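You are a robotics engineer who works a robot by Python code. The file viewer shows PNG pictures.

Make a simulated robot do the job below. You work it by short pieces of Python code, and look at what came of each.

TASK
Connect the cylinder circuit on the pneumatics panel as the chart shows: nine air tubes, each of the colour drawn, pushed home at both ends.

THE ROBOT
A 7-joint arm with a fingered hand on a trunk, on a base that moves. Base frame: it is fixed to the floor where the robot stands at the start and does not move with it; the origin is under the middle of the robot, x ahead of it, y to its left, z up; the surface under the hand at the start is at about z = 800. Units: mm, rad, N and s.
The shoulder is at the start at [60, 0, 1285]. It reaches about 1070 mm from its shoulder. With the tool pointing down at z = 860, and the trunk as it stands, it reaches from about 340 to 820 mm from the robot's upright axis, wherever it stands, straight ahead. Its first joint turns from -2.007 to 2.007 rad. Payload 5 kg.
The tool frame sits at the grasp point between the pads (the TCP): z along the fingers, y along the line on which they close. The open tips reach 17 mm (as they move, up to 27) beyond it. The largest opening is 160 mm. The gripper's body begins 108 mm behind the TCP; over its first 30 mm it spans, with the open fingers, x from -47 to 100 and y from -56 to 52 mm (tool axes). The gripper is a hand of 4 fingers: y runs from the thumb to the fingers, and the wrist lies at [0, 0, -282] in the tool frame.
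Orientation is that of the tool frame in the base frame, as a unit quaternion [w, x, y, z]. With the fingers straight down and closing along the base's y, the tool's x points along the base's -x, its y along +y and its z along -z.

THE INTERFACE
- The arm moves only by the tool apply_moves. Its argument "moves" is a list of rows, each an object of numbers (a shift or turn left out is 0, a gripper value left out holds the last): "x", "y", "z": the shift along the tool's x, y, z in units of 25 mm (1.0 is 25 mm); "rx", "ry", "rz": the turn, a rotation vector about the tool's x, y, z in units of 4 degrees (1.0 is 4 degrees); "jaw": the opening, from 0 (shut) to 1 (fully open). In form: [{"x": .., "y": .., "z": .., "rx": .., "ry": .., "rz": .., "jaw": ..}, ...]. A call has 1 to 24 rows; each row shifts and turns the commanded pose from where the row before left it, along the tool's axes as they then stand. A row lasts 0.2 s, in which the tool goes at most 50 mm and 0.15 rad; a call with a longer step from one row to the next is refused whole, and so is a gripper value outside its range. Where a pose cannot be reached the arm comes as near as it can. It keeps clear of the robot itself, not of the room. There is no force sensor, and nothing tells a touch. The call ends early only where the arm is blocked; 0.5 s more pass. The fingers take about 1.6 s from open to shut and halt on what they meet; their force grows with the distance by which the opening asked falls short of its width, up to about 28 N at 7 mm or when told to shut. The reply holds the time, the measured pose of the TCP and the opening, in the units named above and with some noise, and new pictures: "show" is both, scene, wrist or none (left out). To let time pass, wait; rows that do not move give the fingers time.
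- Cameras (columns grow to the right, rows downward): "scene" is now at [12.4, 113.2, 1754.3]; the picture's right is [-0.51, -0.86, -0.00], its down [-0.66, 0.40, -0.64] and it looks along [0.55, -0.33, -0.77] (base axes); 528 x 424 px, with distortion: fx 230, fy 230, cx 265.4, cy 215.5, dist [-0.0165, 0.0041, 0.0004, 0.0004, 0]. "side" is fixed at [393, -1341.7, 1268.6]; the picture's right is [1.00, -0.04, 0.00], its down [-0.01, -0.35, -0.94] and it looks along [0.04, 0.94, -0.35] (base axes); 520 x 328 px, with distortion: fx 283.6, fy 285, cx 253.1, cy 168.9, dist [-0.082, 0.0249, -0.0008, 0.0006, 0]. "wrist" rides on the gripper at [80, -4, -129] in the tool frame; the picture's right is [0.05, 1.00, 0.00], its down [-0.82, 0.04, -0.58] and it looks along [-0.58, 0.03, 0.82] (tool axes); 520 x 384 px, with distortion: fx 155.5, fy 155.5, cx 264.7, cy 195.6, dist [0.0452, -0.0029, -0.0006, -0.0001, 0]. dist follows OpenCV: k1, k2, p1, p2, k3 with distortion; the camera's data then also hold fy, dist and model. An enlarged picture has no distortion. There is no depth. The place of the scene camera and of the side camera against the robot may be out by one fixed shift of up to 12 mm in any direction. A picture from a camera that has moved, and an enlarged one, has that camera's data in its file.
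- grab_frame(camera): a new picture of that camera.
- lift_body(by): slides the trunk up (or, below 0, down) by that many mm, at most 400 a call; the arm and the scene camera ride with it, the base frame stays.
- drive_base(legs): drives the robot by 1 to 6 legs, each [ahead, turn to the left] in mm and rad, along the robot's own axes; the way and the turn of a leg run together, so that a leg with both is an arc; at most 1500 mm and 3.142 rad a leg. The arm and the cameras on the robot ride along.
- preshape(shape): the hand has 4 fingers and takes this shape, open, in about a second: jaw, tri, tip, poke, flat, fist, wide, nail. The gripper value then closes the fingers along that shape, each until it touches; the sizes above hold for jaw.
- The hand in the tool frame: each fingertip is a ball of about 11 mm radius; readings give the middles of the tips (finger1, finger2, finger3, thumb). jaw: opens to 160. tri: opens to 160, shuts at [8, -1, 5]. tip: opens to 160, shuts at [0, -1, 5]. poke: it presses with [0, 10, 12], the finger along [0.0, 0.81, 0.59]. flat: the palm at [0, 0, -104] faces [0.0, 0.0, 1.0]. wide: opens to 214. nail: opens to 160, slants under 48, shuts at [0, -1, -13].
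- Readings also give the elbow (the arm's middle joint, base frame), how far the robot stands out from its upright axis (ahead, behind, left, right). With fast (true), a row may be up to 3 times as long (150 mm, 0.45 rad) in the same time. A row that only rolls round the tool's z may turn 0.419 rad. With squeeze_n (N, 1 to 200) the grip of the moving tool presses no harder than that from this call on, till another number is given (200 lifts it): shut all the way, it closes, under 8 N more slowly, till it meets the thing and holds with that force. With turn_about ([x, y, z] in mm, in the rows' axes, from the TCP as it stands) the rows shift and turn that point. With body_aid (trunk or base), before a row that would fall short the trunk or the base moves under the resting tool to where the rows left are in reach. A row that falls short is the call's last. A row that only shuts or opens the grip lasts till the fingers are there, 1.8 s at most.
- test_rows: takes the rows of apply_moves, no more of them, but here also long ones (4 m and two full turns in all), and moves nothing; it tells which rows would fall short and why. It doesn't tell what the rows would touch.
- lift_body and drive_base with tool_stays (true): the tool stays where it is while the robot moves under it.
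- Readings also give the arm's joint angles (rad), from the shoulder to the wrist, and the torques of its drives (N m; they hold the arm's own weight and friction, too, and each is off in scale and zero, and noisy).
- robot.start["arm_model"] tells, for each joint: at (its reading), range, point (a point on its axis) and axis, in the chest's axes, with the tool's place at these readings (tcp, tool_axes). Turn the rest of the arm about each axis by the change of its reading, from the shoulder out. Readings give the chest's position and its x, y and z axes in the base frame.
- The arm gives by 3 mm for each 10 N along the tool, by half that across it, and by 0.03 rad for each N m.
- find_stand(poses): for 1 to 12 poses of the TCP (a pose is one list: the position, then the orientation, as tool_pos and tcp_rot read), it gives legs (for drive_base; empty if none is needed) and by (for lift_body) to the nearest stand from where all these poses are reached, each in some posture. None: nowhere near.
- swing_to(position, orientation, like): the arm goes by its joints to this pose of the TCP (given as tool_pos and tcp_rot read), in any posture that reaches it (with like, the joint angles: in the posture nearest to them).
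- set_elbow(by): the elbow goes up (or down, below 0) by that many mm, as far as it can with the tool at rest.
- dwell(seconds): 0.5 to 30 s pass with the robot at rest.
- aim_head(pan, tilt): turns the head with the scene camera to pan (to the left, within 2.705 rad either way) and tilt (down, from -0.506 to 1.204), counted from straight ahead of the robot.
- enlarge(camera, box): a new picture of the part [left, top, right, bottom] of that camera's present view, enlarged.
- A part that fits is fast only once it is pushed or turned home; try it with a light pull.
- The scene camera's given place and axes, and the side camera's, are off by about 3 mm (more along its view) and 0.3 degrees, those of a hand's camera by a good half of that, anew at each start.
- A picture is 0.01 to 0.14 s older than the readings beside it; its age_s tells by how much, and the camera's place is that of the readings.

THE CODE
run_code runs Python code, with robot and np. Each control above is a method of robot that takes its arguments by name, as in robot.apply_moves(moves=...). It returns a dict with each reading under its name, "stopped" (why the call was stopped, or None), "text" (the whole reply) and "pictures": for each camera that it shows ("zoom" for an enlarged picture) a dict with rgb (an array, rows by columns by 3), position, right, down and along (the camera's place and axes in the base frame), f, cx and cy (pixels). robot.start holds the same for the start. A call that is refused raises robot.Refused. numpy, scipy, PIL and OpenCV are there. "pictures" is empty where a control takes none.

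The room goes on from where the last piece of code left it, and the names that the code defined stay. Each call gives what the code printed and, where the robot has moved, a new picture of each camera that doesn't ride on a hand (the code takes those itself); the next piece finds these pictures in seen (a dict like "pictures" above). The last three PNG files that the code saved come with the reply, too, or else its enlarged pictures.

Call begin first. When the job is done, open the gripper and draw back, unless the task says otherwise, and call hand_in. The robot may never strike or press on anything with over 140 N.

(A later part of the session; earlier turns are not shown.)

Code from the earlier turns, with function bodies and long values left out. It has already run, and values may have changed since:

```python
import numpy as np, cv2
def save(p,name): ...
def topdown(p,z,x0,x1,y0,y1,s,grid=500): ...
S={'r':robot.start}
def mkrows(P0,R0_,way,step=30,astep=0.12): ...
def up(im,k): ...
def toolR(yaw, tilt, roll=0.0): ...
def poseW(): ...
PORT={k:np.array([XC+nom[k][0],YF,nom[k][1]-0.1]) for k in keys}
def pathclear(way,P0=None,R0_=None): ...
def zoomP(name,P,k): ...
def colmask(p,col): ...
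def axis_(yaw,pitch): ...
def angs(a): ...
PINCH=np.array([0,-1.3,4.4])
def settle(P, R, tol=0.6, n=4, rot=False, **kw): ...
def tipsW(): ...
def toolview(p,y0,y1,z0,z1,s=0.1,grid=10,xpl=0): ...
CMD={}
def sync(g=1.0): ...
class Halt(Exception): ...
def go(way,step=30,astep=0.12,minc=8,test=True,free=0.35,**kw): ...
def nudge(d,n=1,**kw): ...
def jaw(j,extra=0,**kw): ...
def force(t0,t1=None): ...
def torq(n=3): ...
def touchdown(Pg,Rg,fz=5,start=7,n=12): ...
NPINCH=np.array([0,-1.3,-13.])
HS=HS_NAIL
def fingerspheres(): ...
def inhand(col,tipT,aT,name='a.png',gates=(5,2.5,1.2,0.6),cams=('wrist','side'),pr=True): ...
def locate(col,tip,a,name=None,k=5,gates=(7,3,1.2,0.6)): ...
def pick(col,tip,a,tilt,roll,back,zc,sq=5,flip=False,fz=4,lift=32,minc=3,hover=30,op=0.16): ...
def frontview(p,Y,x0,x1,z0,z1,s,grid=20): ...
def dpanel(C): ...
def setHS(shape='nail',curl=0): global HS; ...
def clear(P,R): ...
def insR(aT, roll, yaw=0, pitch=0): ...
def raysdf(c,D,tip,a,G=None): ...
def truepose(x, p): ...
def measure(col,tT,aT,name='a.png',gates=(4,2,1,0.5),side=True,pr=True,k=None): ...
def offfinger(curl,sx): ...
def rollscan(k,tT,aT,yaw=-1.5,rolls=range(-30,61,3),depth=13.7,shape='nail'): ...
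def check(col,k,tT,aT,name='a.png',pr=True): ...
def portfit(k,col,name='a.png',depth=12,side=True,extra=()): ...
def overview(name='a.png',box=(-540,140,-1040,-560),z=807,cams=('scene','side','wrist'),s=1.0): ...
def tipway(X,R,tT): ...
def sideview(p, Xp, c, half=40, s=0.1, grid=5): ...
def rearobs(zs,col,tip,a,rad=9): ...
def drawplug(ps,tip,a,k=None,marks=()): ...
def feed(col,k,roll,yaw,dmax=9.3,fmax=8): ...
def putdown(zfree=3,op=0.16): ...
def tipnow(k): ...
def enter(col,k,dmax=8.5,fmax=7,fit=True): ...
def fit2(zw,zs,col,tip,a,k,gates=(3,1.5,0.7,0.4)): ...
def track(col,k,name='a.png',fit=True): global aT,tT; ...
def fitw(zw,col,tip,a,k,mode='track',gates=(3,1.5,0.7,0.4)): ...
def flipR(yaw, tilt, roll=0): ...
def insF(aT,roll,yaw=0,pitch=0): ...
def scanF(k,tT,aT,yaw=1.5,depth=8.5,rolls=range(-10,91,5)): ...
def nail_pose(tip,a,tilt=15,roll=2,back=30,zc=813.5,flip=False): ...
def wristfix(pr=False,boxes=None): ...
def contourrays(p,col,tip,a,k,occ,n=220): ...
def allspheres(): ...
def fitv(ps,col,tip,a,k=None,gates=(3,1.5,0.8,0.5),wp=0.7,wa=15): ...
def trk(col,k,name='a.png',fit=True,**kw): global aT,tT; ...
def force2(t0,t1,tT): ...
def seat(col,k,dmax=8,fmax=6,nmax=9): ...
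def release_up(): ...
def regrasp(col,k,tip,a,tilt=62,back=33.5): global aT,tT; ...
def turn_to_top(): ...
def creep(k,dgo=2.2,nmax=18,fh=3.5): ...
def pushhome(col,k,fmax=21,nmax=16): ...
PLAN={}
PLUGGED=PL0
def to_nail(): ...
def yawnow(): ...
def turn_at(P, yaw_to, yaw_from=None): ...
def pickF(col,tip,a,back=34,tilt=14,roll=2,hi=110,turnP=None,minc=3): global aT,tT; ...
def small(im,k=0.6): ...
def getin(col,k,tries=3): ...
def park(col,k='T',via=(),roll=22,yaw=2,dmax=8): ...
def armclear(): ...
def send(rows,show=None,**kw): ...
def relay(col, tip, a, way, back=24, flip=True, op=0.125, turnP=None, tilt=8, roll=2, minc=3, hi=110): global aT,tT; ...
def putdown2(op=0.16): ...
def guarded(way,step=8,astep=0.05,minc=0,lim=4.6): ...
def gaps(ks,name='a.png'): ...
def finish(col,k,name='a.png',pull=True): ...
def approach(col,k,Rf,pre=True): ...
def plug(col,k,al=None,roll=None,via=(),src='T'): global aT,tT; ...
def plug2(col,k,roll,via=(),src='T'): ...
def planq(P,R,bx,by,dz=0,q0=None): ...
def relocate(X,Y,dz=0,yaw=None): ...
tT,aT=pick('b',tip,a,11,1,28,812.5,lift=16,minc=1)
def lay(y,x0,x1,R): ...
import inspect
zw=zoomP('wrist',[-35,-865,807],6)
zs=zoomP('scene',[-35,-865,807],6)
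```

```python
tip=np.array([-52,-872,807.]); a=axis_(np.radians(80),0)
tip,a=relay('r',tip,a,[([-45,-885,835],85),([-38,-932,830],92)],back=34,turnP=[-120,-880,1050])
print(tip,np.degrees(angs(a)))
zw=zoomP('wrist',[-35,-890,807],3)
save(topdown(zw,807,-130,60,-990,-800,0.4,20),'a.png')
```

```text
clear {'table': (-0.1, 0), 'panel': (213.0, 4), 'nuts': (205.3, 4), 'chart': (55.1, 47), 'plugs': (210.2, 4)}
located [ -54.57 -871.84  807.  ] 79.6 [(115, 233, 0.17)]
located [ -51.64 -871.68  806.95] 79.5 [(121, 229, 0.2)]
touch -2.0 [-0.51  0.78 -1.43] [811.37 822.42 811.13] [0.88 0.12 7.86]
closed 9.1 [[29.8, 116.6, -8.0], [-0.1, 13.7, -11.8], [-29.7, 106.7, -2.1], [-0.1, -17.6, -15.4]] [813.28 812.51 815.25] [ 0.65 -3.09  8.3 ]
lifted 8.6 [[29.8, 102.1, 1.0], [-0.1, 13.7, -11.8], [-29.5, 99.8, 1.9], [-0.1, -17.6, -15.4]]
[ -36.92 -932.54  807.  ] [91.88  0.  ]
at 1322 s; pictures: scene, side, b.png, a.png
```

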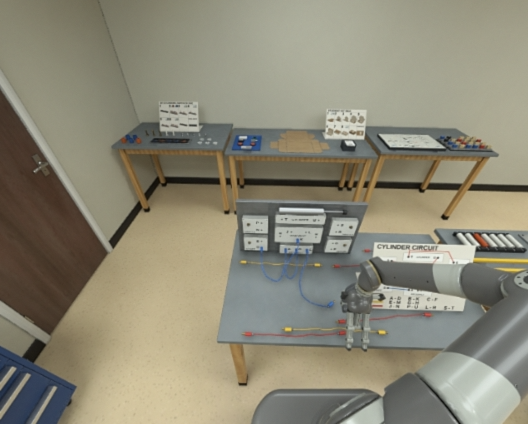

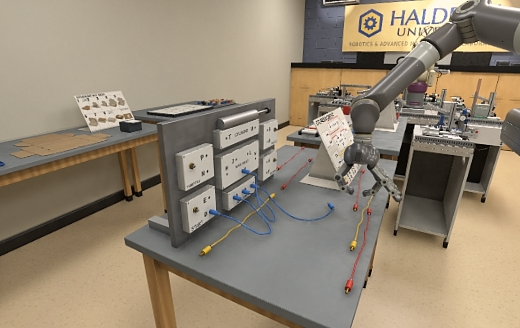

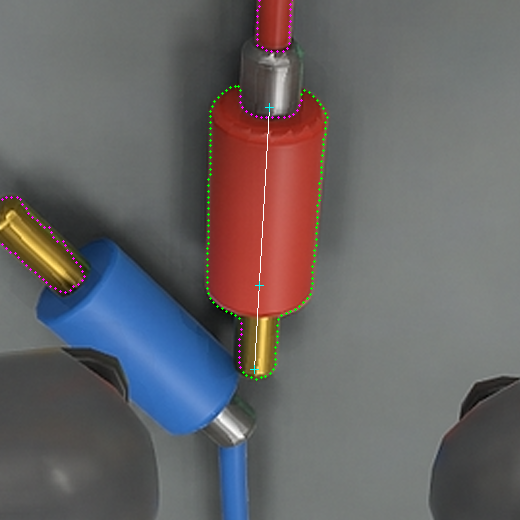

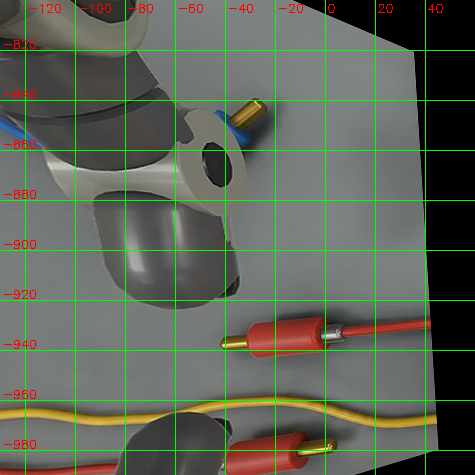

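```python
nudge([0,0,60],3)
pickF('b',np.array([-23,-843,807.]),axis_(np.radians(-57),0),turnP=[-120,-860,1030])
save(S['pickim'],'b.png')
```

```text
clear {'table': (-0.1, 0), 'panel': (143.9, 34), 'nuts': (196.3, 37), 'chart': (99.0, 0), 'plugs': (113.1, 34)}
located [ -21.94 -839.82  807.02] -50.5 [(147, 250, 0.15)]
located [ -21.21 -838.19  807.03] -50.6 [(129, 232, 0.16)]
touch -2.8 [ 0.73 -1.06  0.43] [812.48 825.43 813.21] [ 2.94 -0.48  6.79]
closed 9.0 [[30.4, 125.4, -14.5], [0.0, 12.4, -11.4], [-29.5, 124.0, -14.7], [-0.8, -19.2, -14.1]] [811.84 825.62 813.67] [ 1.05 -0.65  7.26]
lifted 6.7 [[29.6, 110.4, -3.1], [0.1, 12.0, -11.0], [-30.0, 109.9, -3.5], [-0.8, -19.2, -14.1]]
held w 5.1 tT [-29.99  -2.59   3.88] al 74.7 pinch-to-tip 33.4 [155] [ 0.65  1.04  0.52  2.   -1.89  0.62  0.46]
at 1343 s; pictures: scene, side, b.png
```

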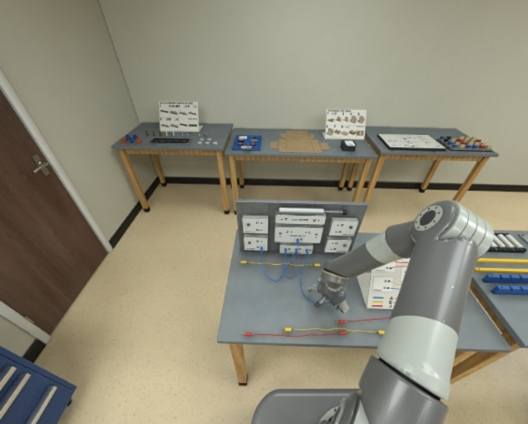

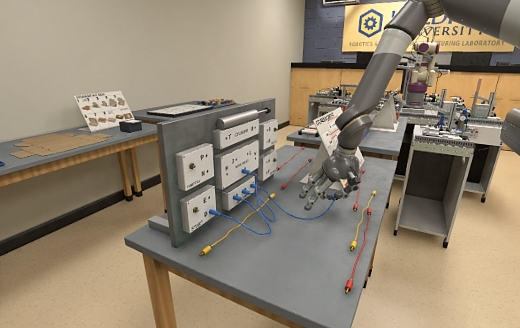

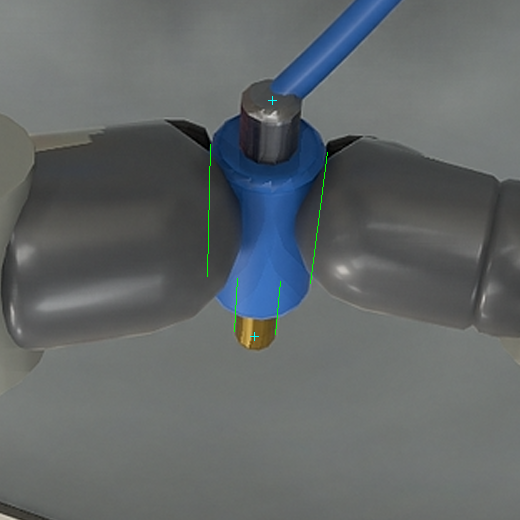

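```python
park('b',via=[tipway([-110,-820,900],flipR(-35,14,2),tT),tipway([-240,-750,1020],flipR(-10,14,2),tT)])
```

```text
tip-port [ -0.52 -41.46   1.37] yaw,pitch [2.04 0.71] moved [-0.92 -1.13  1.93] [159, 103] ro 0.5 n 7 w 4.4
tip-port [  0.52 -14.85   0.11] yaw,pitch [2.08 0.1 ] moved [-1.8  0.8 -0. ] [153, 99] ro 2.4 n 9 w 4.4
tip-port [-0.06 -4.63  0.34] yaw,pitch [1.48 0.56] moved [ 1.17 -1.24  2.09] [123, 112] ro 1.5 n 7 w 4.4
(-0.1 -4.6 0.3|1) (-0.6 -4.4 2.0|-0) (1.5 -3.5 0.6|0) (-0.8 -3.1 -0.2|0) (-0.9 -3.1 -0.3|0) (1.1 -2.1 -0.6|-0) (0.2 -0.6 -1.4|-0) (0.5 -0.6 -1.3|0) (-0.6 -0.7 1.5|-0) (-0.6 -0.6 1.5|-1) (-0.5 0.0 -1.1|1) (-0.6 -0.0 -1.0|0) (-0.4 1.3 0.4|0) (0.1 1.3 0.4|-1) (1.4 2.6 -0.5|0) free
tip-port [0.75 1.89 0.35] yaw,pitch [1.16 0.91] moved [-0.45  0.92  0.52] [40, 102] ro 2.1 n 4 w 4.4
(-0.0 2.3 -0.5|-1 0) (-1.6 2.4 -0.2|-2 -1) (-1.1 3.8 -0.8|-4 0) (-0.3 7.5 -0.1|-3 0) (0.1 6.0 -0.3|-4 -0) (-0.2 7.3 0.4|-6 1) (-0.2 7.7 0.5|-7 -0)
tip-port [0.71 8.62 0.3 ] yaw,pitch [0.89 0.31] moved [ 1.71  1.02 -0.67] [152, 121] ro 1.6 n 5 w 3.9
T front [-1.06 -5.31  0.92] yaw,pitch [1.8  1.68] [(64, 239, 0.25), (73, 243, 0.19)]
at 1374 s; pictures: scene, side, a.png
```

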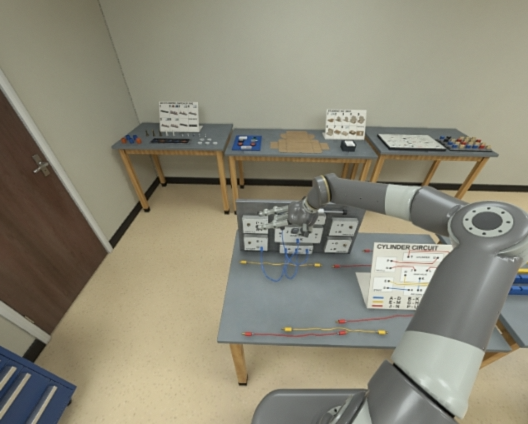

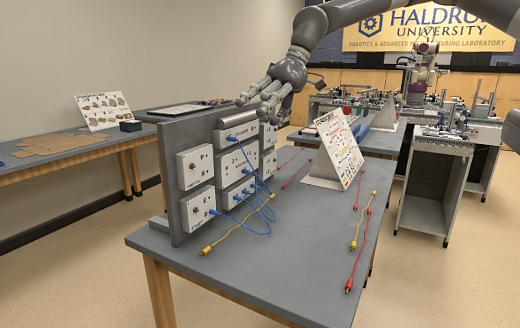

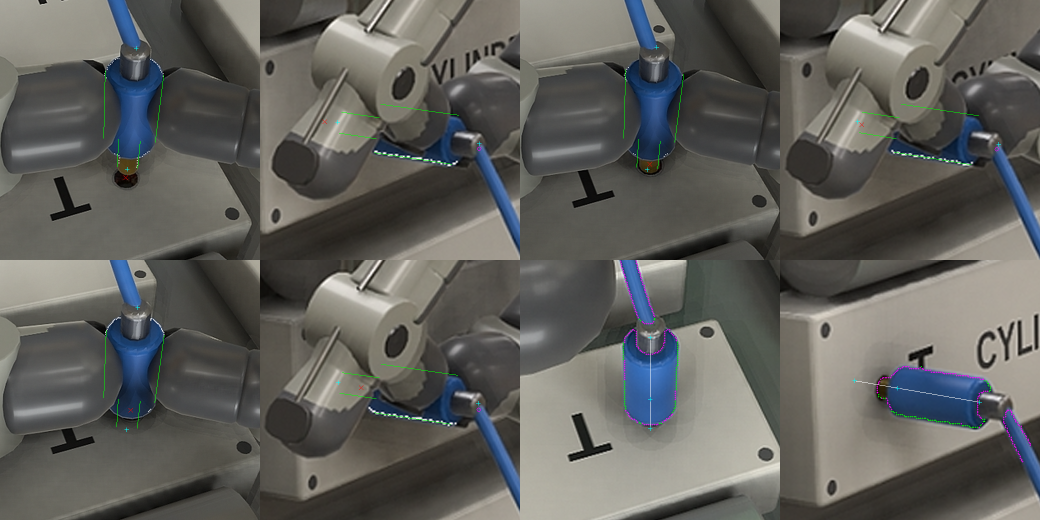

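```python
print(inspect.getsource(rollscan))
plug('b','F',al=25,roll=-12,via=[PORT['F']+[0,-70,190]])
```

```text
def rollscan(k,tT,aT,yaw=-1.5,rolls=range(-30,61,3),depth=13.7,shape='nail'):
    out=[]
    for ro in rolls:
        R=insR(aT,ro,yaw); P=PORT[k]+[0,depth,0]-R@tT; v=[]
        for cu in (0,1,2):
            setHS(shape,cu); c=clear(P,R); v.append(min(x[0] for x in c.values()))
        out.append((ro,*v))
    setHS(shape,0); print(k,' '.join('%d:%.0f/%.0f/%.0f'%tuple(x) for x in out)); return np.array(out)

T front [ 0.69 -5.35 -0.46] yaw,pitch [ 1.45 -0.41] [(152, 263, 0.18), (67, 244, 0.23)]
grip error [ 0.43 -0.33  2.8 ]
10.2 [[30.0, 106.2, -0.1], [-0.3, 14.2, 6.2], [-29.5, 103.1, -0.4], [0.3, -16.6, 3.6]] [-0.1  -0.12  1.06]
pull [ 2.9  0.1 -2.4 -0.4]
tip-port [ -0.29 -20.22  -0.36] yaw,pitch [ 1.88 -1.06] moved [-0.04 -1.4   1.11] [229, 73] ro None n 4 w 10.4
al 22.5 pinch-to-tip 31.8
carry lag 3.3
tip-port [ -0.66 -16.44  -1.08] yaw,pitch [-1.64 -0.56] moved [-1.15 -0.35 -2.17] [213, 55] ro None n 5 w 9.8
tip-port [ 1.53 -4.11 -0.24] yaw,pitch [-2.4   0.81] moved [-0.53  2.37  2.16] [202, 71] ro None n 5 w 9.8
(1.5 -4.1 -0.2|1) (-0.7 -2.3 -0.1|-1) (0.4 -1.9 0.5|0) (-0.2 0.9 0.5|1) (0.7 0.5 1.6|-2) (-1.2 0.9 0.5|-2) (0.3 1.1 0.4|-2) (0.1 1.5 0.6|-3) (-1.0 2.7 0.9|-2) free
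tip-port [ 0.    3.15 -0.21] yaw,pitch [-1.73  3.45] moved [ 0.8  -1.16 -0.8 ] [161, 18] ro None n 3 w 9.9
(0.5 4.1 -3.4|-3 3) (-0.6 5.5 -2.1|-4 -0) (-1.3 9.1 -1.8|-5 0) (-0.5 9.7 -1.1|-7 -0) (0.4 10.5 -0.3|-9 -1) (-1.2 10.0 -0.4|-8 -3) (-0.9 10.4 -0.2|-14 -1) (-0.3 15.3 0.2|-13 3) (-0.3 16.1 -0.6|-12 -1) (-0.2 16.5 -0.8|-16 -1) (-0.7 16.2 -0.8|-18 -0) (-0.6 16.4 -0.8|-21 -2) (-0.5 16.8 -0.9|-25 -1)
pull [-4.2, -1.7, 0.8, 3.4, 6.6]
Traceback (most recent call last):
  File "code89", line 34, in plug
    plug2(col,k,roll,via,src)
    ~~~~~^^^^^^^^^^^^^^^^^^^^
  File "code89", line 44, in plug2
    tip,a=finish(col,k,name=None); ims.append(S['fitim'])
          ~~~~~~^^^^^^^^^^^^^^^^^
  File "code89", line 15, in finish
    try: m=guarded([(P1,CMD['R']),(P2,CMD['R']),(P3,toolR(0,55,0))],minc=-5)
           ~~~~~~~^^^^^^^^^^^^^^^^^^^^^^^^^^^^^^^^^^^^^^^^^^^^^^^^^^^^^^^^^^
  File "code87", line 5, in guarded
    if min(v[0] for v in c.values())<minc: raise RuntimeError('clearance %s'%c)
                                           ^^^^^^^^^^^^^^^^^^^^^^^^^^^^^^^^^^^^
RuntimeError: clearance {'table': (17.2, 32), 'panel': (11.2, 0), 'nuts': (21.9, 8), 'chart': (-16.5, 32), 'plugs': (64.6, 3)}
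at 1466 s; pictures: scene, side, a.png
```

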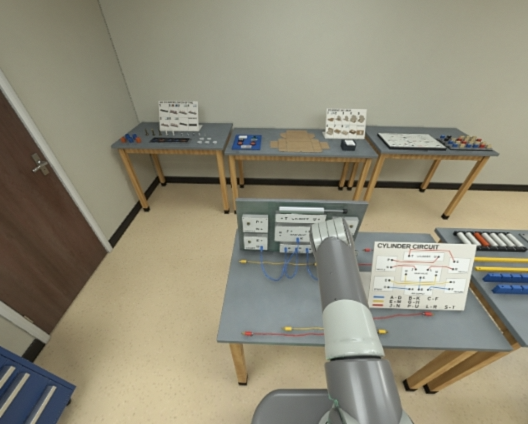

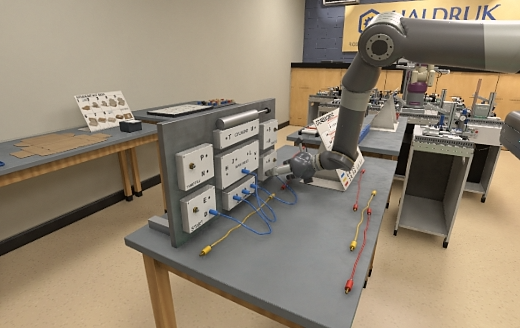

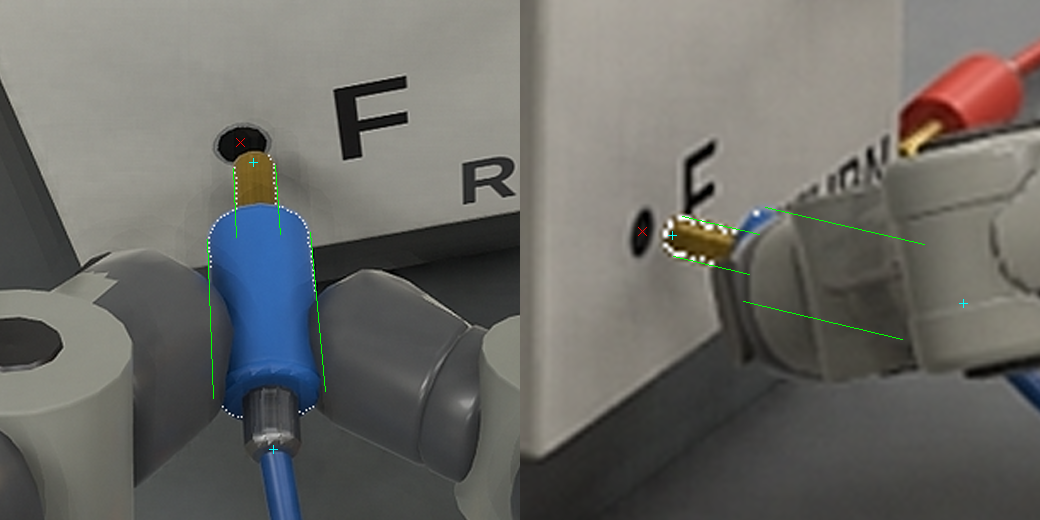

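```python
setHS('tip',0); print(CMD['P'],clear(CMD['P'],CMD['R']),S['r']['width'],PLUGGED)
def retreat_way(dx=0,dy=-40):
    u=-CMD['R'][:,2].copy(); u[1]=0; u/=np.linalg.norm(u)
    P1=CMD['P']+u*12+[0,-14,0]; P2=P1+[dx*0.6,dy,26]; P3=np.array([P2[0]+dx*0.8,P2[1]-5,max(P2[2]+45,min(P2[2]+130,1010))])
    return [(P1,CMD['R']),(P2,CMD['R']),(P3,toolR(0,55,0))]
for dx,dy in [(0,-20),(-20,-30),(-30,-30),(-40,-30),(-30,-20)]:
    print(dx,dy,pathclear(retreat_way(dx,dy),CMD['P'],CMD['R']))
```

```text
[  -1.74 -608.21  869.91] {'table': (11.2, 32), 'panel': (4.2, 0), 'nuts': (21.2, 8), 'chart': (15.9, 29), 'plugs': (-1.1, 0)} 21.5 ['B', 'K', 'D', 'A', 'C', 'F']
0 -20 {'table': (17.2, 32), 'panel': (11.2, 0), 'nuts': (21.9, 8), 'chart': (-4.2, 31), 'plugs': (-1.1, 6)}
-20 -30 {'table': (17.2, 32), 'panel': (11.2, 0), 'nuts': (21.9, 8), 'chart': (0.2, 32), 'plugs': (-1.1, 6)}
-30 -30 {'table': (17.2, 32), 'panel': (11.2, 0), 'nuts': (21.9, 8), 'chart': (4.2, 32), 'plugs': (-1.1, 6)}
-40 -30 {'table': (17.2, 32), 'panel': (11.2, 0), 'nuts': (21.9, 8), 'chart': (6.4, 32), 'plugs': (-1.1, 6)}
-30 -20 {'table': (17.2, 32), 'panel': (11.2, 0), 'nuts': (21.9, 8), 'chart': (7.2, 29), 'plugs': (-1.1, 6)}
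at 1466 s; pictures: none, as the robot has not moved
```

```python
def leave(k):
    setHS('tip',0); u=-CMD['R'][:,2].copy(); u[1]=0; u/=np.linalg.norm(u); R=CMD['R']
    P1=CMD['P']+u*12+[0,-14,0]
    if PORT[k][0]>-20 and PORT[k][2]<1000:
        P1=CMD['P']+u*12+[0,-10,0]; P2=P1+[0,-4,20]; P3=P2+[-32,-15,26]; P4=P3+[-22,-22,70]; way=[(P1,R),(P2,R),(P3,R),(P4,toolR(0,55,0))]
    else:
        P2=P1+[0,-40,16]; P3=np.array([P2[0],P2[1]-10,max(P2[2]+45,min(P2[2]+130,1010))]); way=[(P1,R),(P2,R),(P3,toolR(0,55,0))]
    PL=list(PLUGGED)
    if k in PLUGGED: PLUGGED.remove(k)
    try:
        print(pathclear(way,CMD['P'],R)); m=guarded(way,minc=-5)
    finally: PLUGGED[:]=PL
    print('retreat lag',m)
def finish(col,k,name='a.png',pull=True):
    t0=S['t0']; P,R=poseW(); d=(P-CMD['P'])[1]; nudge([0,d+0.5,0],3); out=[]
    if pull:
        for i in range(6):
            F=force2(t0,torq(2),tT); out.append(round(float(F[1]),1))
            if F[1]>3.5: break
            nudge([0,-1.6,0])
        P,R=poseW(); nudge([0,(P-CMD['P'])[1]*0.8,0])
    print('pull',out); jaw(0.14,squeeze_n=200); setHS('tip',0)
    if k not in PLUGGED: PLUGGED.append(k)
    leave(k)
    return portfit(k,col,name=name,depth=13.5)
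leave('F'); portfit('F','b',name='a.png',depth=13.5)
guarded([([-130,-760,1090],toolR(0,30))],step=14); overview('b.png',cams=('side','wrist'))
```

```text
{'table': (17.2, 32), 'panel': (9.2, 0), 'nuts': (20.5, 8), 'chart': (8.7, 29), 'plugs': (63.7, 3)}
retreat lag 2.3
F front [ 46.06  23.64 -19.37] yaw,pitch [7.24 2.27] [(0, 12, None), (162, 332, 0.21)]
at 1488 s; pictures: scene, side, a.png, b.png
```

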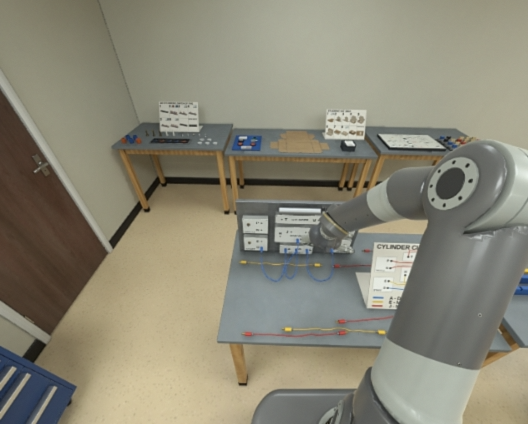

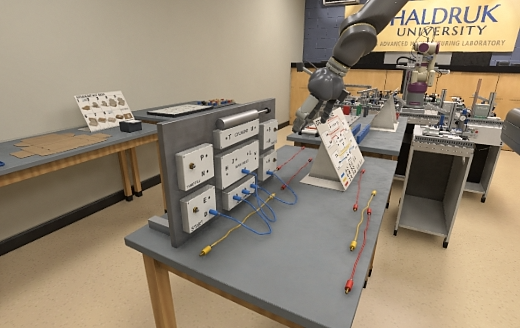

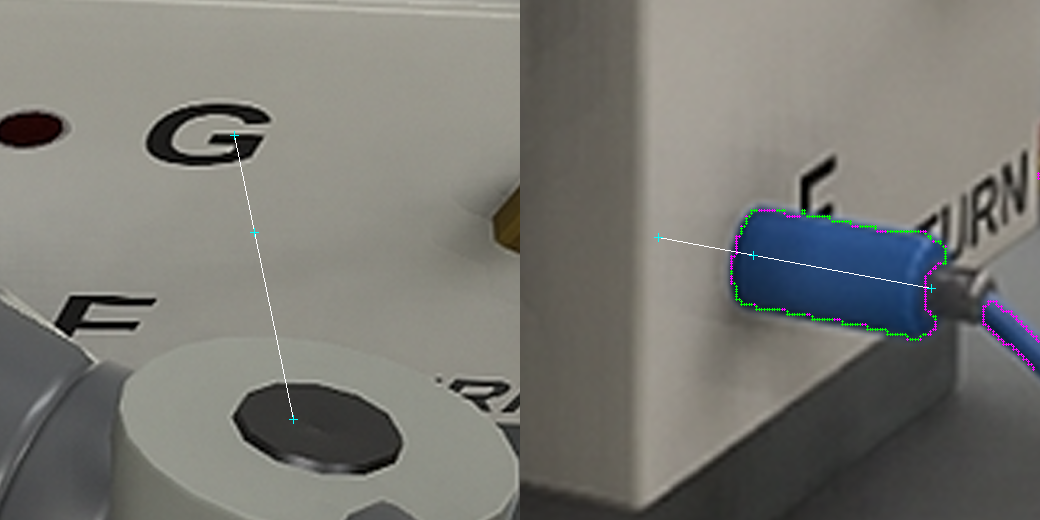

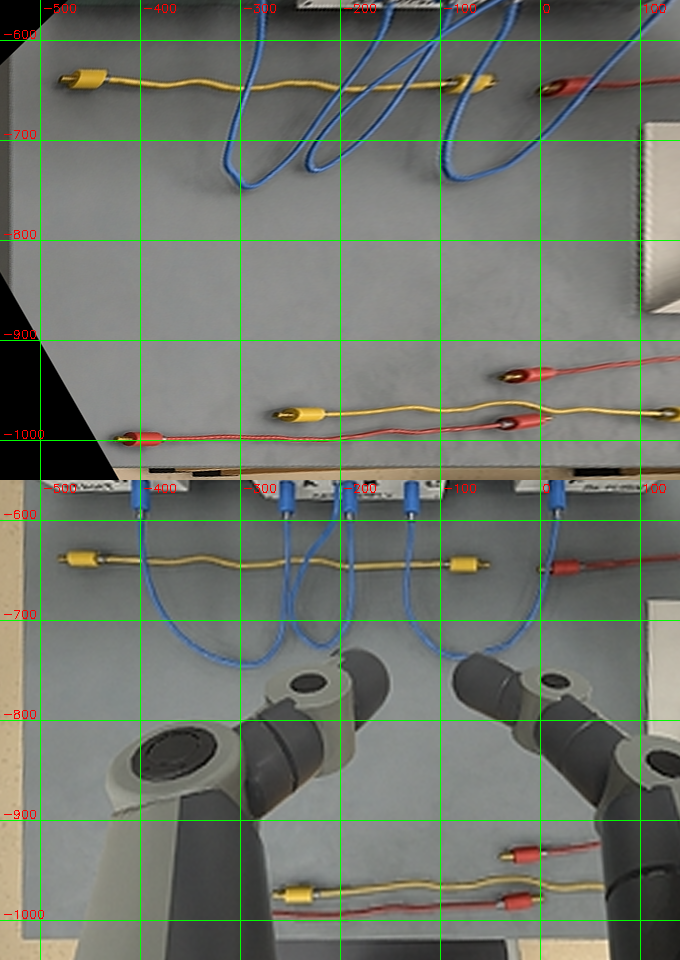

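```python
gaps([('F','b'),('C','b'),('D','b')],name='b.png')
zs=zoomP('side',[-455,-640,807],6); zc=zoomP('scene',[-455,-640,807],6)
save(np.hstack([topdown(zs,807,-530,-380,-700,-580,0.3,20),topdown(zc,807,-530,-380,-700,-580,0.3,20)]),'a.png')
tip=np.array([-482,-638,807.]); setHS('nail',0)
for yaw in (80,88,100):
  for tilt,roll in ((14,2),(8,2),(14,-2),(14,6)):
    Pg,Rg=nail_pose(tip,axis_(np.radians(yaw),0),tilt,roll,34,812.5,flip=True); print(yaw,tilt,roll,clear(Pg,Rg))
```

```text
F gap 1.1 139 | C gap 0.7 146 | D gap 1.0 224 | 
80 14 2 {'table': (-0.1, 0), 'panel': (-20.3, 4), 'nuts': (-14.1, 6), 'chart': (99.0, 0), 'plugs': (25.8, 47)}
80 8 2 {'table': (-0.1, 0), 'panel': (-21.0, 4), 'nuts': (-15.9, 6), 'chart': (99.0, 0), 'plugs': (30.2, 47)}
80 14 -2 {'table': (-8.7, 21), 'panel': (-17.7, 4), 'nuts': (-7.8, 6), 'chart': (99.0, 0), 'plugs': (29.2, 43)}
80 14 6 {'table': (-1.2, 0), 'panel': (-22.6, 4), 'nuts': (-18.3, 6), 'chart': (99.0, 0), 'plugs': (21.5, 47)}
88 14 2 {'table': (-0.1, 0), 'panel': (-27.2, 4), 'nuts': (-22.6, 6), 'chart': (99.0, 0), 'plugs': (15.0, 47)}
88 8 2 {'table': (-0.1, 0), 'panel': (-27.4, 4), 'nuts': (-19.8, 51), 'chart': (99.0, 0), 'plugs': (21.7, 47)}
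88 14 -2 {'table': (-8.7, 21), 'panel': (-24.6, 4), 'nuts': (-16.2, 6), 'chart': (99.0, 0), 'plugs': (18.0, 47)}
88 14 6 {'table': (-1.2, 0), 'panel': (-29.9, 52), 'nuts': (-23.1, 6), 'chart': (99.0, 0), 'plugs': (12.5, 47)}
100 14 2 {'table': (-0.1, 0), 'panel': (-31.6, 52), 'nuts': (-25.8, 51), 'chart': (99.0, 0), 'plugs': (10.6, 47)}
100 8 2 {'table': (-0.1, 0), 'panel': (-24.9, 52), 'nuts': (-33.3, 51), 'chart': (99.0, 0), 'plugs': (19.0, 47)}
100 14 -2 {'table': (-8.7, 21), 'panel': (-22.7, 4), 'nuts': (-19.2, 6), 'chart': (99.0, 0), 'plugs': (11.2, 47)}
100 14 6 {'table': (-1.2, 0), 'panel': (-46.6, 52), 'nuts': (-32.0, 51), 'chart': (99.0, 0), 'plugs': (9.6, 47)}
at 1488 s; pictures: b.png, a.png
```

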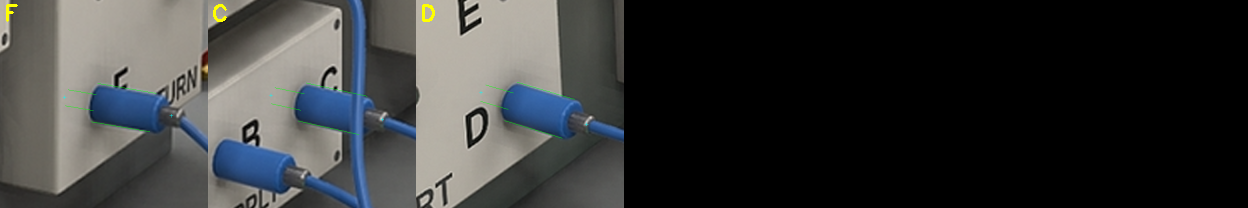

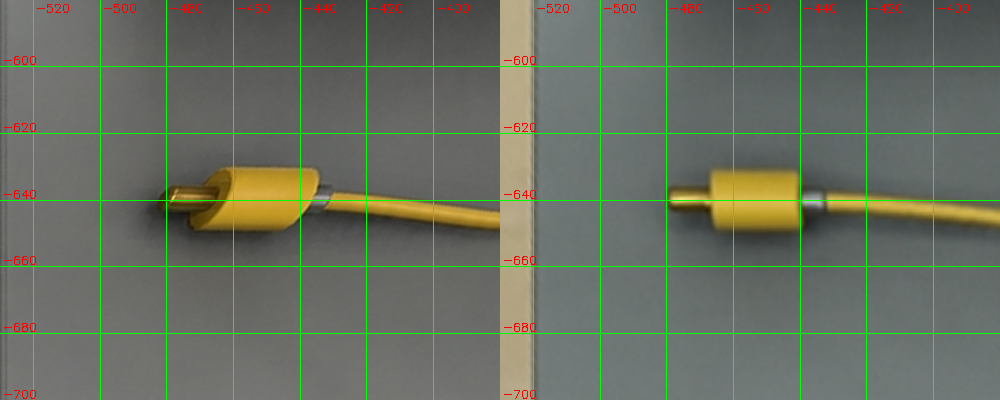

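```python
DT=np.array([(-363,-620,866),(-366,-660,848),(-360,-700,822),(-335,-735,806),(-295,-745,803)],float)
DT=np.vstack([np.linspace(DT[i],DT[i+1],8) for i in range(len(DT)-1)])
def tubeclear(P,R,T=DT):
    C=P+HS[:,:3]@R.T; return round(float((np.linalg.norm(C[:,None]-T[None],axis=2).min(1)-HS[:,3]-2).min()),1)
print(NPINCH,PINCH); print(np.round(HS,0).astype(int).tolist())
for yaw in (-20,-10,0,10):
  for tilt in (25,35,45):
    for roll in (2,-5):
        R=flipR(yaw,tilt,roll); P=np.array([-458,-617,814])-R@np.array([0,-2,-12.]); c=clear(P,R)
        print(yaw,tilt,roll,{k:v for k,v in c.items() if k!='chart'},min(tubeclear(P+[0,-d,0],R) for d in (0,20,40,60,80)))
```

```text
[  0.   -1.3 -13. ] [ 0.  -1.3  4.4]
[[0, -17, -14, 13], [0, -30, -17, 13], [0, -42, -21, 16], [0, -52, -36, 15], [0, -62, -52, 19], [0, -52, -80, 17], [0, -40, -108, 17], [0, 14, -12, 11], [0, 27, -15, 11], [0, 40, -19, 14], [0, 50, -35, 12], [0, 60, -50, 15], [0, 48, -80, 14], [30, 51, -93, 12], [30, 65, -77, 12], [30, 80, -62, 12], [30, 90, -52, 12], [30, 99, -43, 12], [30, 109, -33, 12], [30, 114, -27, 12], [30, 119, -21, 12], [30, 124, -15, 12], [23, 80, -62, 10], [37, 80, -62, 10], [23, 109, -33, 10], [37, 109, -33, 10], [-30, 51, -93, 12], [-30, 65, -77, 12], [-30, 80, -62, 12], [-30, 90, -52, 12], [-30, 99, -43, 12], [-30, 109, -33, 12], [-30, 114, -27, 12], [-30, 119, -21, 12], [-30, 124, -15, 12], [-37, 80, -62, 10], [-23, 80, -62, 10], [-37, 109, -33, 10], [-23, 109, -33, 10], [-20, -25, -135, 32], [-20, -25, -160, 30], [-20, 22, -135, 32], [-20, 22, -160, 30], [20, -25, -135, 32], [20, -25, -160, 30], [20, 22, -135, 32], [20, 22, -160, 30], [82, -4, -129, 24], [60, -4, -160, 15], [-52, -5, -135, 16], [0, 0, -200, 42], [0, 0, -240, 50], [0, 0, -282, 62]]
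-20 25 2 {'table': (-3.1, 21), 'panel': (24.3, 49), 'nuts': (28.2, 39), 'plugs': (30.4, 4)} 19.7
-20 25 -5 {'table': (-18.4, 21), 'panel': (21.9, 49), 'nuts': (28.8, 39), 'plugs': (31.7, 4)} 24.3
-20 35 2 {'table': (-7.8, 21), 'panel': (30.3, 7), 'nuts': (44.9, 49), 'plugs': (36.5, 4)} 21.6
-20 35 -5 {'table': (-23.2, 21), 'panel': (30.9, 0), 'nuts': (45.2, 39), 'plugs': (37.0, 4)} 25.6
-20 45 2 {'table': (-12.2, 21), 'panel': (30.3, 7), 'nuts': (60.4, 4), 'plugs': (42.5, 4)} 24.3
-20 45 -5 {'table': (-27.5, 21), 'panel': (31.3, 0), 'nuts': (54.7, 4), 'plugs': (42.2, 4)} 26.9
-10 25 2 {'table': (-3.1, 21), 'panel': (23.3, 49), 'nuts': (24.7, 39), 'plugs': (20.3, 4)} 13.9
-10 25 -5 {'table': (-18.4, 21), 'panel': (23.2, 49), 'nuts': (26.1, 39), 'plugs': (22.3, 4)} 19.0
-10 35 2 {'table': (-7.8, 21), 'panel': (29.9, 0), 'nuts': (41.4, 39), 'plugs': (25.8, 4)} 15.9
-10 35 -5 {'table': (-23.2, 21), 'panel': (28.9, 0), 'nuts': (42.1, 4), 'plugs': (26.7, 4)} 19.7
-10 45 2 {'table': (-12.2, 21), 'panel': (30.3, 0), 'nuts': (54.7, 4), 'plugs': (31.5, 4)} 17.0
-10 45 -5 {'table': (-27.5, 21), 'panel': (29.2, 0), 'nuts': (48.8, 4), 'plugs': (31.4, 4)} 19.8
0 25 2 {'table': (-3.1, 21), 'panel': (22.1, 49), 'nuts': (20.9, 39), 'plugs': (12.1, 4)} 10.3
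0 25 -5 {'table': (-18.4, 21), 'panel': (21.9, 2), 'nuts': (23.2, 39), 'plugs': (14.6, 4)} 15.1
0 35 2 {'table': (-7.8, 21), 'panel': (25.5, 2), 'nuts': (37.4, 39), 'plugs': (16.3, 4)} 10.1
0 35 -5 {'table': (-23.2, 21), 'panel': (23.4, 2), 'nuts': (36.4, 4), 'plugs': (17.5, 4)} 14.3
0 45 2 {'table': (-12.2, 21), 'panel': (27.1, 2), 'nuts': (49.4, 4), 'plugs': (21.3, 4)} 11.2
0 45 -5 {'table': (-27.5, 21), 'panel': (24.9, 2), 'nuts': (43.2, 4), 'plugs': (21.2, 4)} 14.1
10 25 2 {'table': (-3.1, 21), 'panel': (18.0, 2), 'nuts': (16.3, 39), 'plugs': (7.8, 4)} 7.9
10 25 -5 {'table': (-18.4, 21), 'panel': (15.6, 2), 'nuts': (19.3, 5), 'plugs': (10.4, 4)} 13.3
10 35 2 {'table': (-7.8, 21), 'panel': (19.5, 2), 'nuts': (32.0, 39), 'plugs': (9.5, 4)} 7.9
10 35 -5 {'table': (-23.2, 21), 'panel': (17.2, 2), 'nuts': (31.0, 5), 'plugs': (10.7, 4)} 11.7
10 45 2 {'table': (-12.2, 21), 'panel': (21.1, 2), 'nuts': (44.6, 4), 'plugs': (13.1, 4)} 7.7
10 45 -5 {'table': (-27.5, 21), 'panel': (18.7, 2), 'nuts': (38.0, 4), 'plugs': (12.7, 4)} 10.1
at 1488 s; pictures: none, as the robot has not moved
```

```python
turn_at([-380,-830,1050],168); to_nail(); r=jaw(0.03,2,squeeze_n=5); print(r['width'],r['fingertips'])
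Rs=flipR(-12,25,4); Ps=np.array([-456,-615,816])-Rs@np.array([0,-2,-12.])
go([(Ps+[-15,-70,130],Rs),(Ps+[0,-25,50],Rs),(Ps+[0,0,22],Rs)],step=20,minc=3)
print(tipsW(),armclear())
zs=zoomP('side',[-455,-640,830],4); zw=zoomP('wrist',[-455,-640,807],2)
save(np.hstack([zs['rgb'],cv2.resize(zw['rgb'],(520,zs['rgb'].shape[0]))]),'a.png')
```

```text
4.4 [[29.9, 124.7, -15.2], [-0.1, 12.0, -12.0], [-30.2, 122.1, -10.8], [-0.4, -15.5, -14.4]]
[[-582.82 -616.38  836.65]
 [-466.23 -612.36  838.72]
 [-567.82 -562.99  858.3 ]
 [-439.42 -618.92  839.17]] 86
at 1505 s; pictures: scene, side, a.png
```

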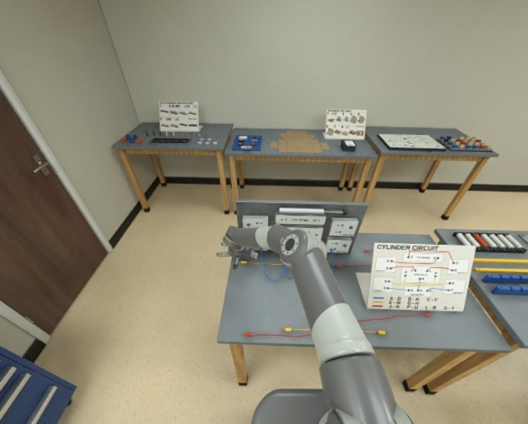

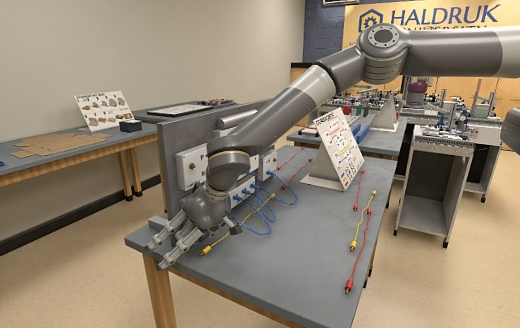

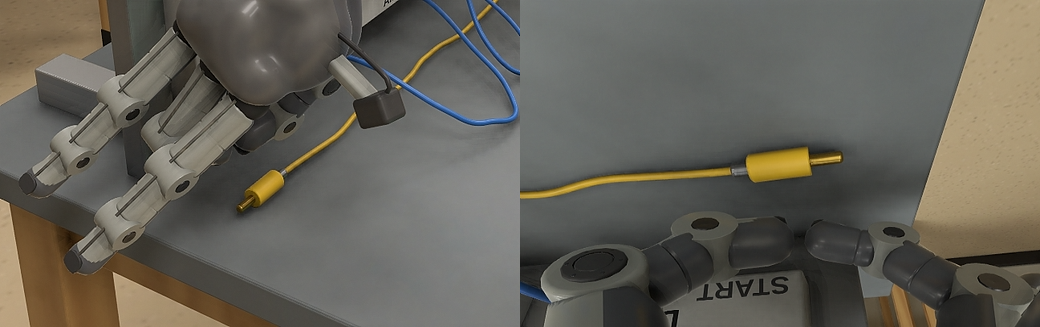

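```python
nudge([0,0,-16],2); t0=torq()
for i in range(8):
    nudge([0,0,-1.5]); F=force(t0,torq(2))
    if F[2]>2.5: break
print(i,F,tipsW()[:,2]); nudge([0,0,2.0])
P0=CMD['P'].copy()
print(guarded([(P0+[0,-40,0],CMD['R'])],step=6,minc=-6)); print(tipsW())
zw=zoomP('wrist',[-455,-670,807],2.5); a1=zw['rgb']
print(guarded([(P0+[0,-88,0],CMD['R'])],step=6,minc=-6)); 
nudge([0,6,0]); nudge([0,0,45],3)
zw=zoomP('wrist',[-455,-720,807],2); 
save(np.hstack([cv2.resize(a1,(520,500)),topdown(zw,807,-530,-330,-800,-600,0.4,20)]),'a.png')
```

```text
7 [ 0.53 -0.61  6.86] [811.33 813.59 833.13 813.47]
1.8
[[-585.51 -653.94  811.73]
 [-468.93 -649.97  813.99]
 [-570.53 -600.61  833.53]
 [-442.87 -656.15  814.29]]
1.8
at 1525 s; pictures: scene, side, a.png
```

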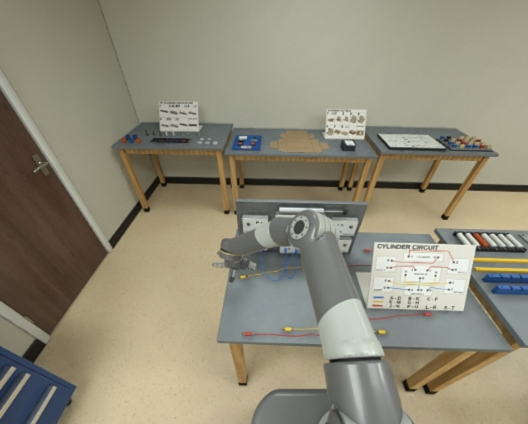

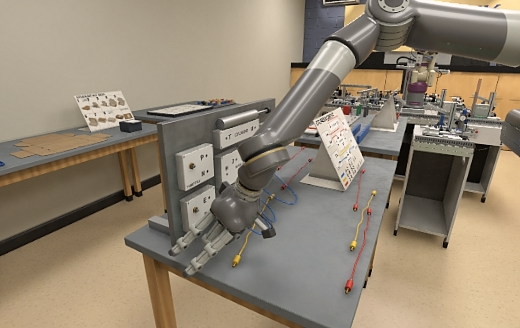

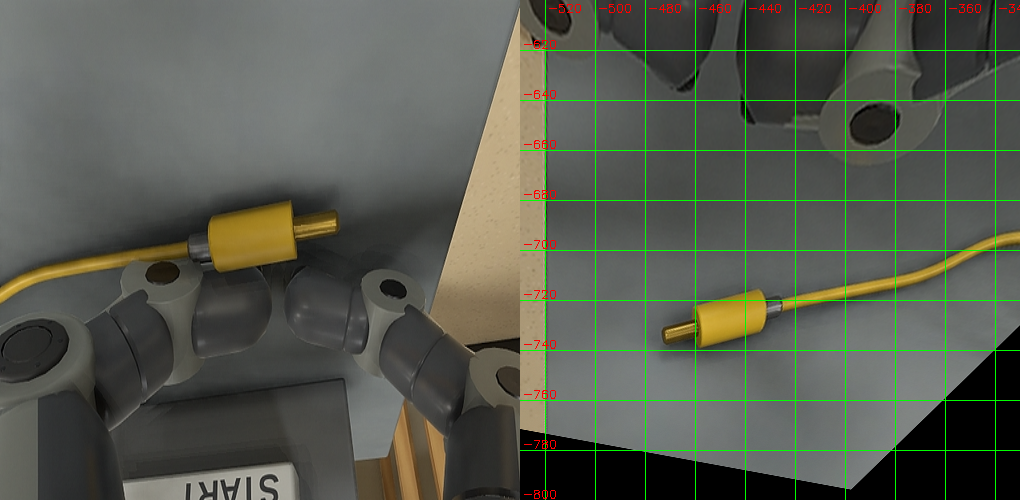

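```python
nudge([0,-30,70],4)
tip=np.array([-472,-734,807.]); a=axis_(np.radians(105),0)
setHS('nail',0); Pg,Rg=nail_pose(tip,a,14,2,34,812.5,flip=True); print(clear(Pg,Rg),tubeclear(Pg,Rg))
pickF('y',tip,a,turnP=[-440,-790,980],hi=90)
save(S['pickim'],'b.png')
```

```text
{'table': (-0.1, 0), 'panel': (53.8, 52), 'nuts': (49.4, 52), 'chart': (99.0, 0), 'plugs': (55.3, 47)} 45.5
clear {'table': (-0.1, 0), 'panel': (53.8, 52), 'nuts': (49.4, 52), 'chart': (99.0, 0), 'plugs': (55.3, 47)}
located [-476.07 -738.21  807.03] 105.0 [(147, 241, 0.17)]
located [-475.45 -738.4   807.02] 105.0 [(156, 259, 0.13)]
touch -2.7 [-0.63  1.47  1.13] [813.63 822.95 814.34] [0.14 0.51 5.94]
closed 9.8 [[29.9, 124.7, -15.2], [0.2, 13.7, -12.0], [-30.0, 121.3, -11.4], [-0.2, -17.8, -13.6]] [813.06 822.97 813.82] [0.53 1.48 4.17]
lifted 6.9 [[29.3, 107.6, -1.9], [-0.7, 11.9, -11.0], [-29.6, 107.1, 0.5], [-1.0, -18.8, -13.7]]
held w 5.5 tT [-31.62  -2.4   -0.17] al 76.1 pinch-to-tip 33.8 [140] [ 0.23  1.63  1.18  1.09 -1.55  1.29 -2.98]
at 1545 s; pictures: scene, side, b.png
```

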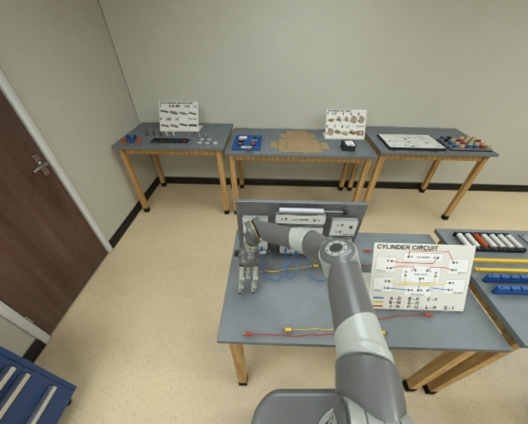

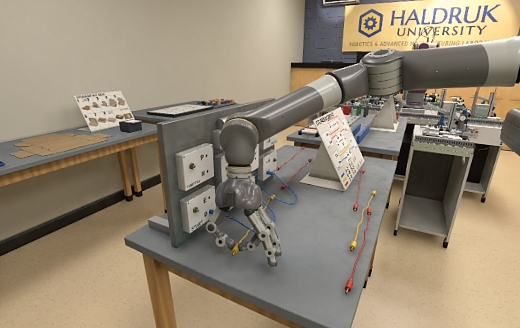

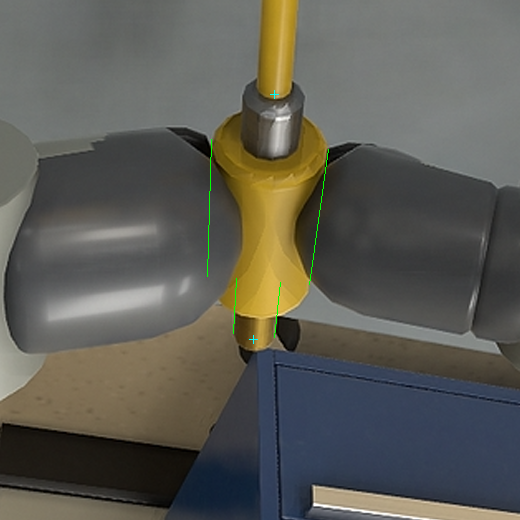

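```python
Rr=flipR(92,14,2)
way=[tipway([-560,-735,870],flipR(98,14,2),tT),tipway([-660,-745,940],Rr,tT)]
way2=[tipway([-690,-760,1050],Rr,tT),tipway([-640,-780,1230],Rr,tT)]
print(robot.test_rows(moves=mkrows(CMD['P'],CMD['R'],way+way2,150,0.4)[:24])['text'])
print(pathclear(way+way2,CMD['P'],CMD['R']))
```

```text
every row is in reach
fingertips at the last pose, as now bent (base frame): [[429.0, -958.0, 1213.0], [345.0, -937.0, 1233.0], [400.0, -1008.0, 1228.0], [319.0, -922.0, 1235.0]]
{'table': (21.0, 21), 'panel': (62.2, 4), 'nuts': (48.8, 4), 'chart': (99.0, 0), 'plugs': (80.7, 47)}
at 1545 s; pictures: scene, side
```

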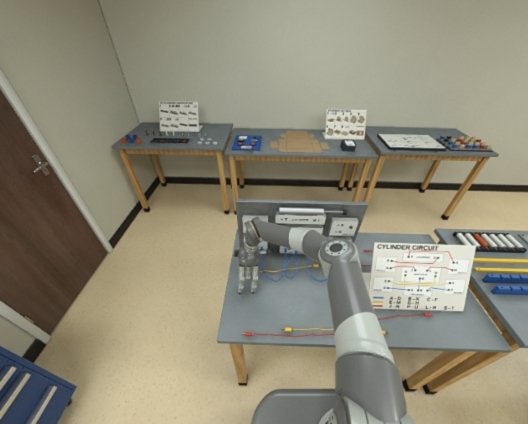

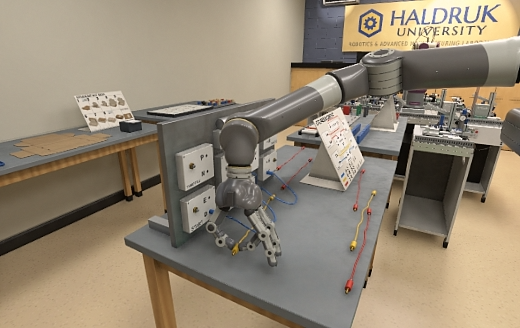

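```python
print(guarded(way,step=12,minc=3),S['r']['width'])
zs=zoomP('side',[-380,-680,850],2.6); save(up(zs['rgb'],2) if False else zs['rgb'],'a.png')
```

```text
2.4 3.6
at 1558 s; pictures: scene, side, a.png
```

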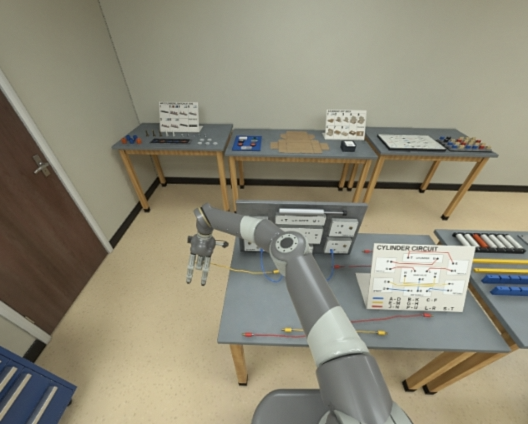

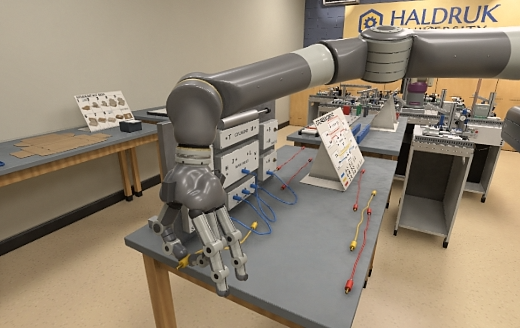

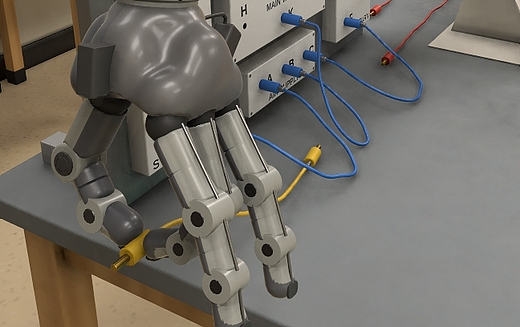

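```python
print(guarded([tipway([-690,-720,985],Rr,tT),tipway([-690,-715,1070],Rr,tT)],step=12,minc=3),S['r']['width'])
a1=zoomP('side',[-420,-680,900],2.0)['rgb']
print(guarded([tipway([-600,-740,1170],Rr,tT),tipway([-520,-780,1240],Rr,tT)],step=12,minc=3),S['r']['width'])
a2=zoomP('side',[-460,-720,1000],1.5)['rgb']; save(np.hstack([a1,a2]),'a.png')
```

```text
3.6 4.0
2.4 4.3
at 1584 s; pictures: scene, side, a.png
```

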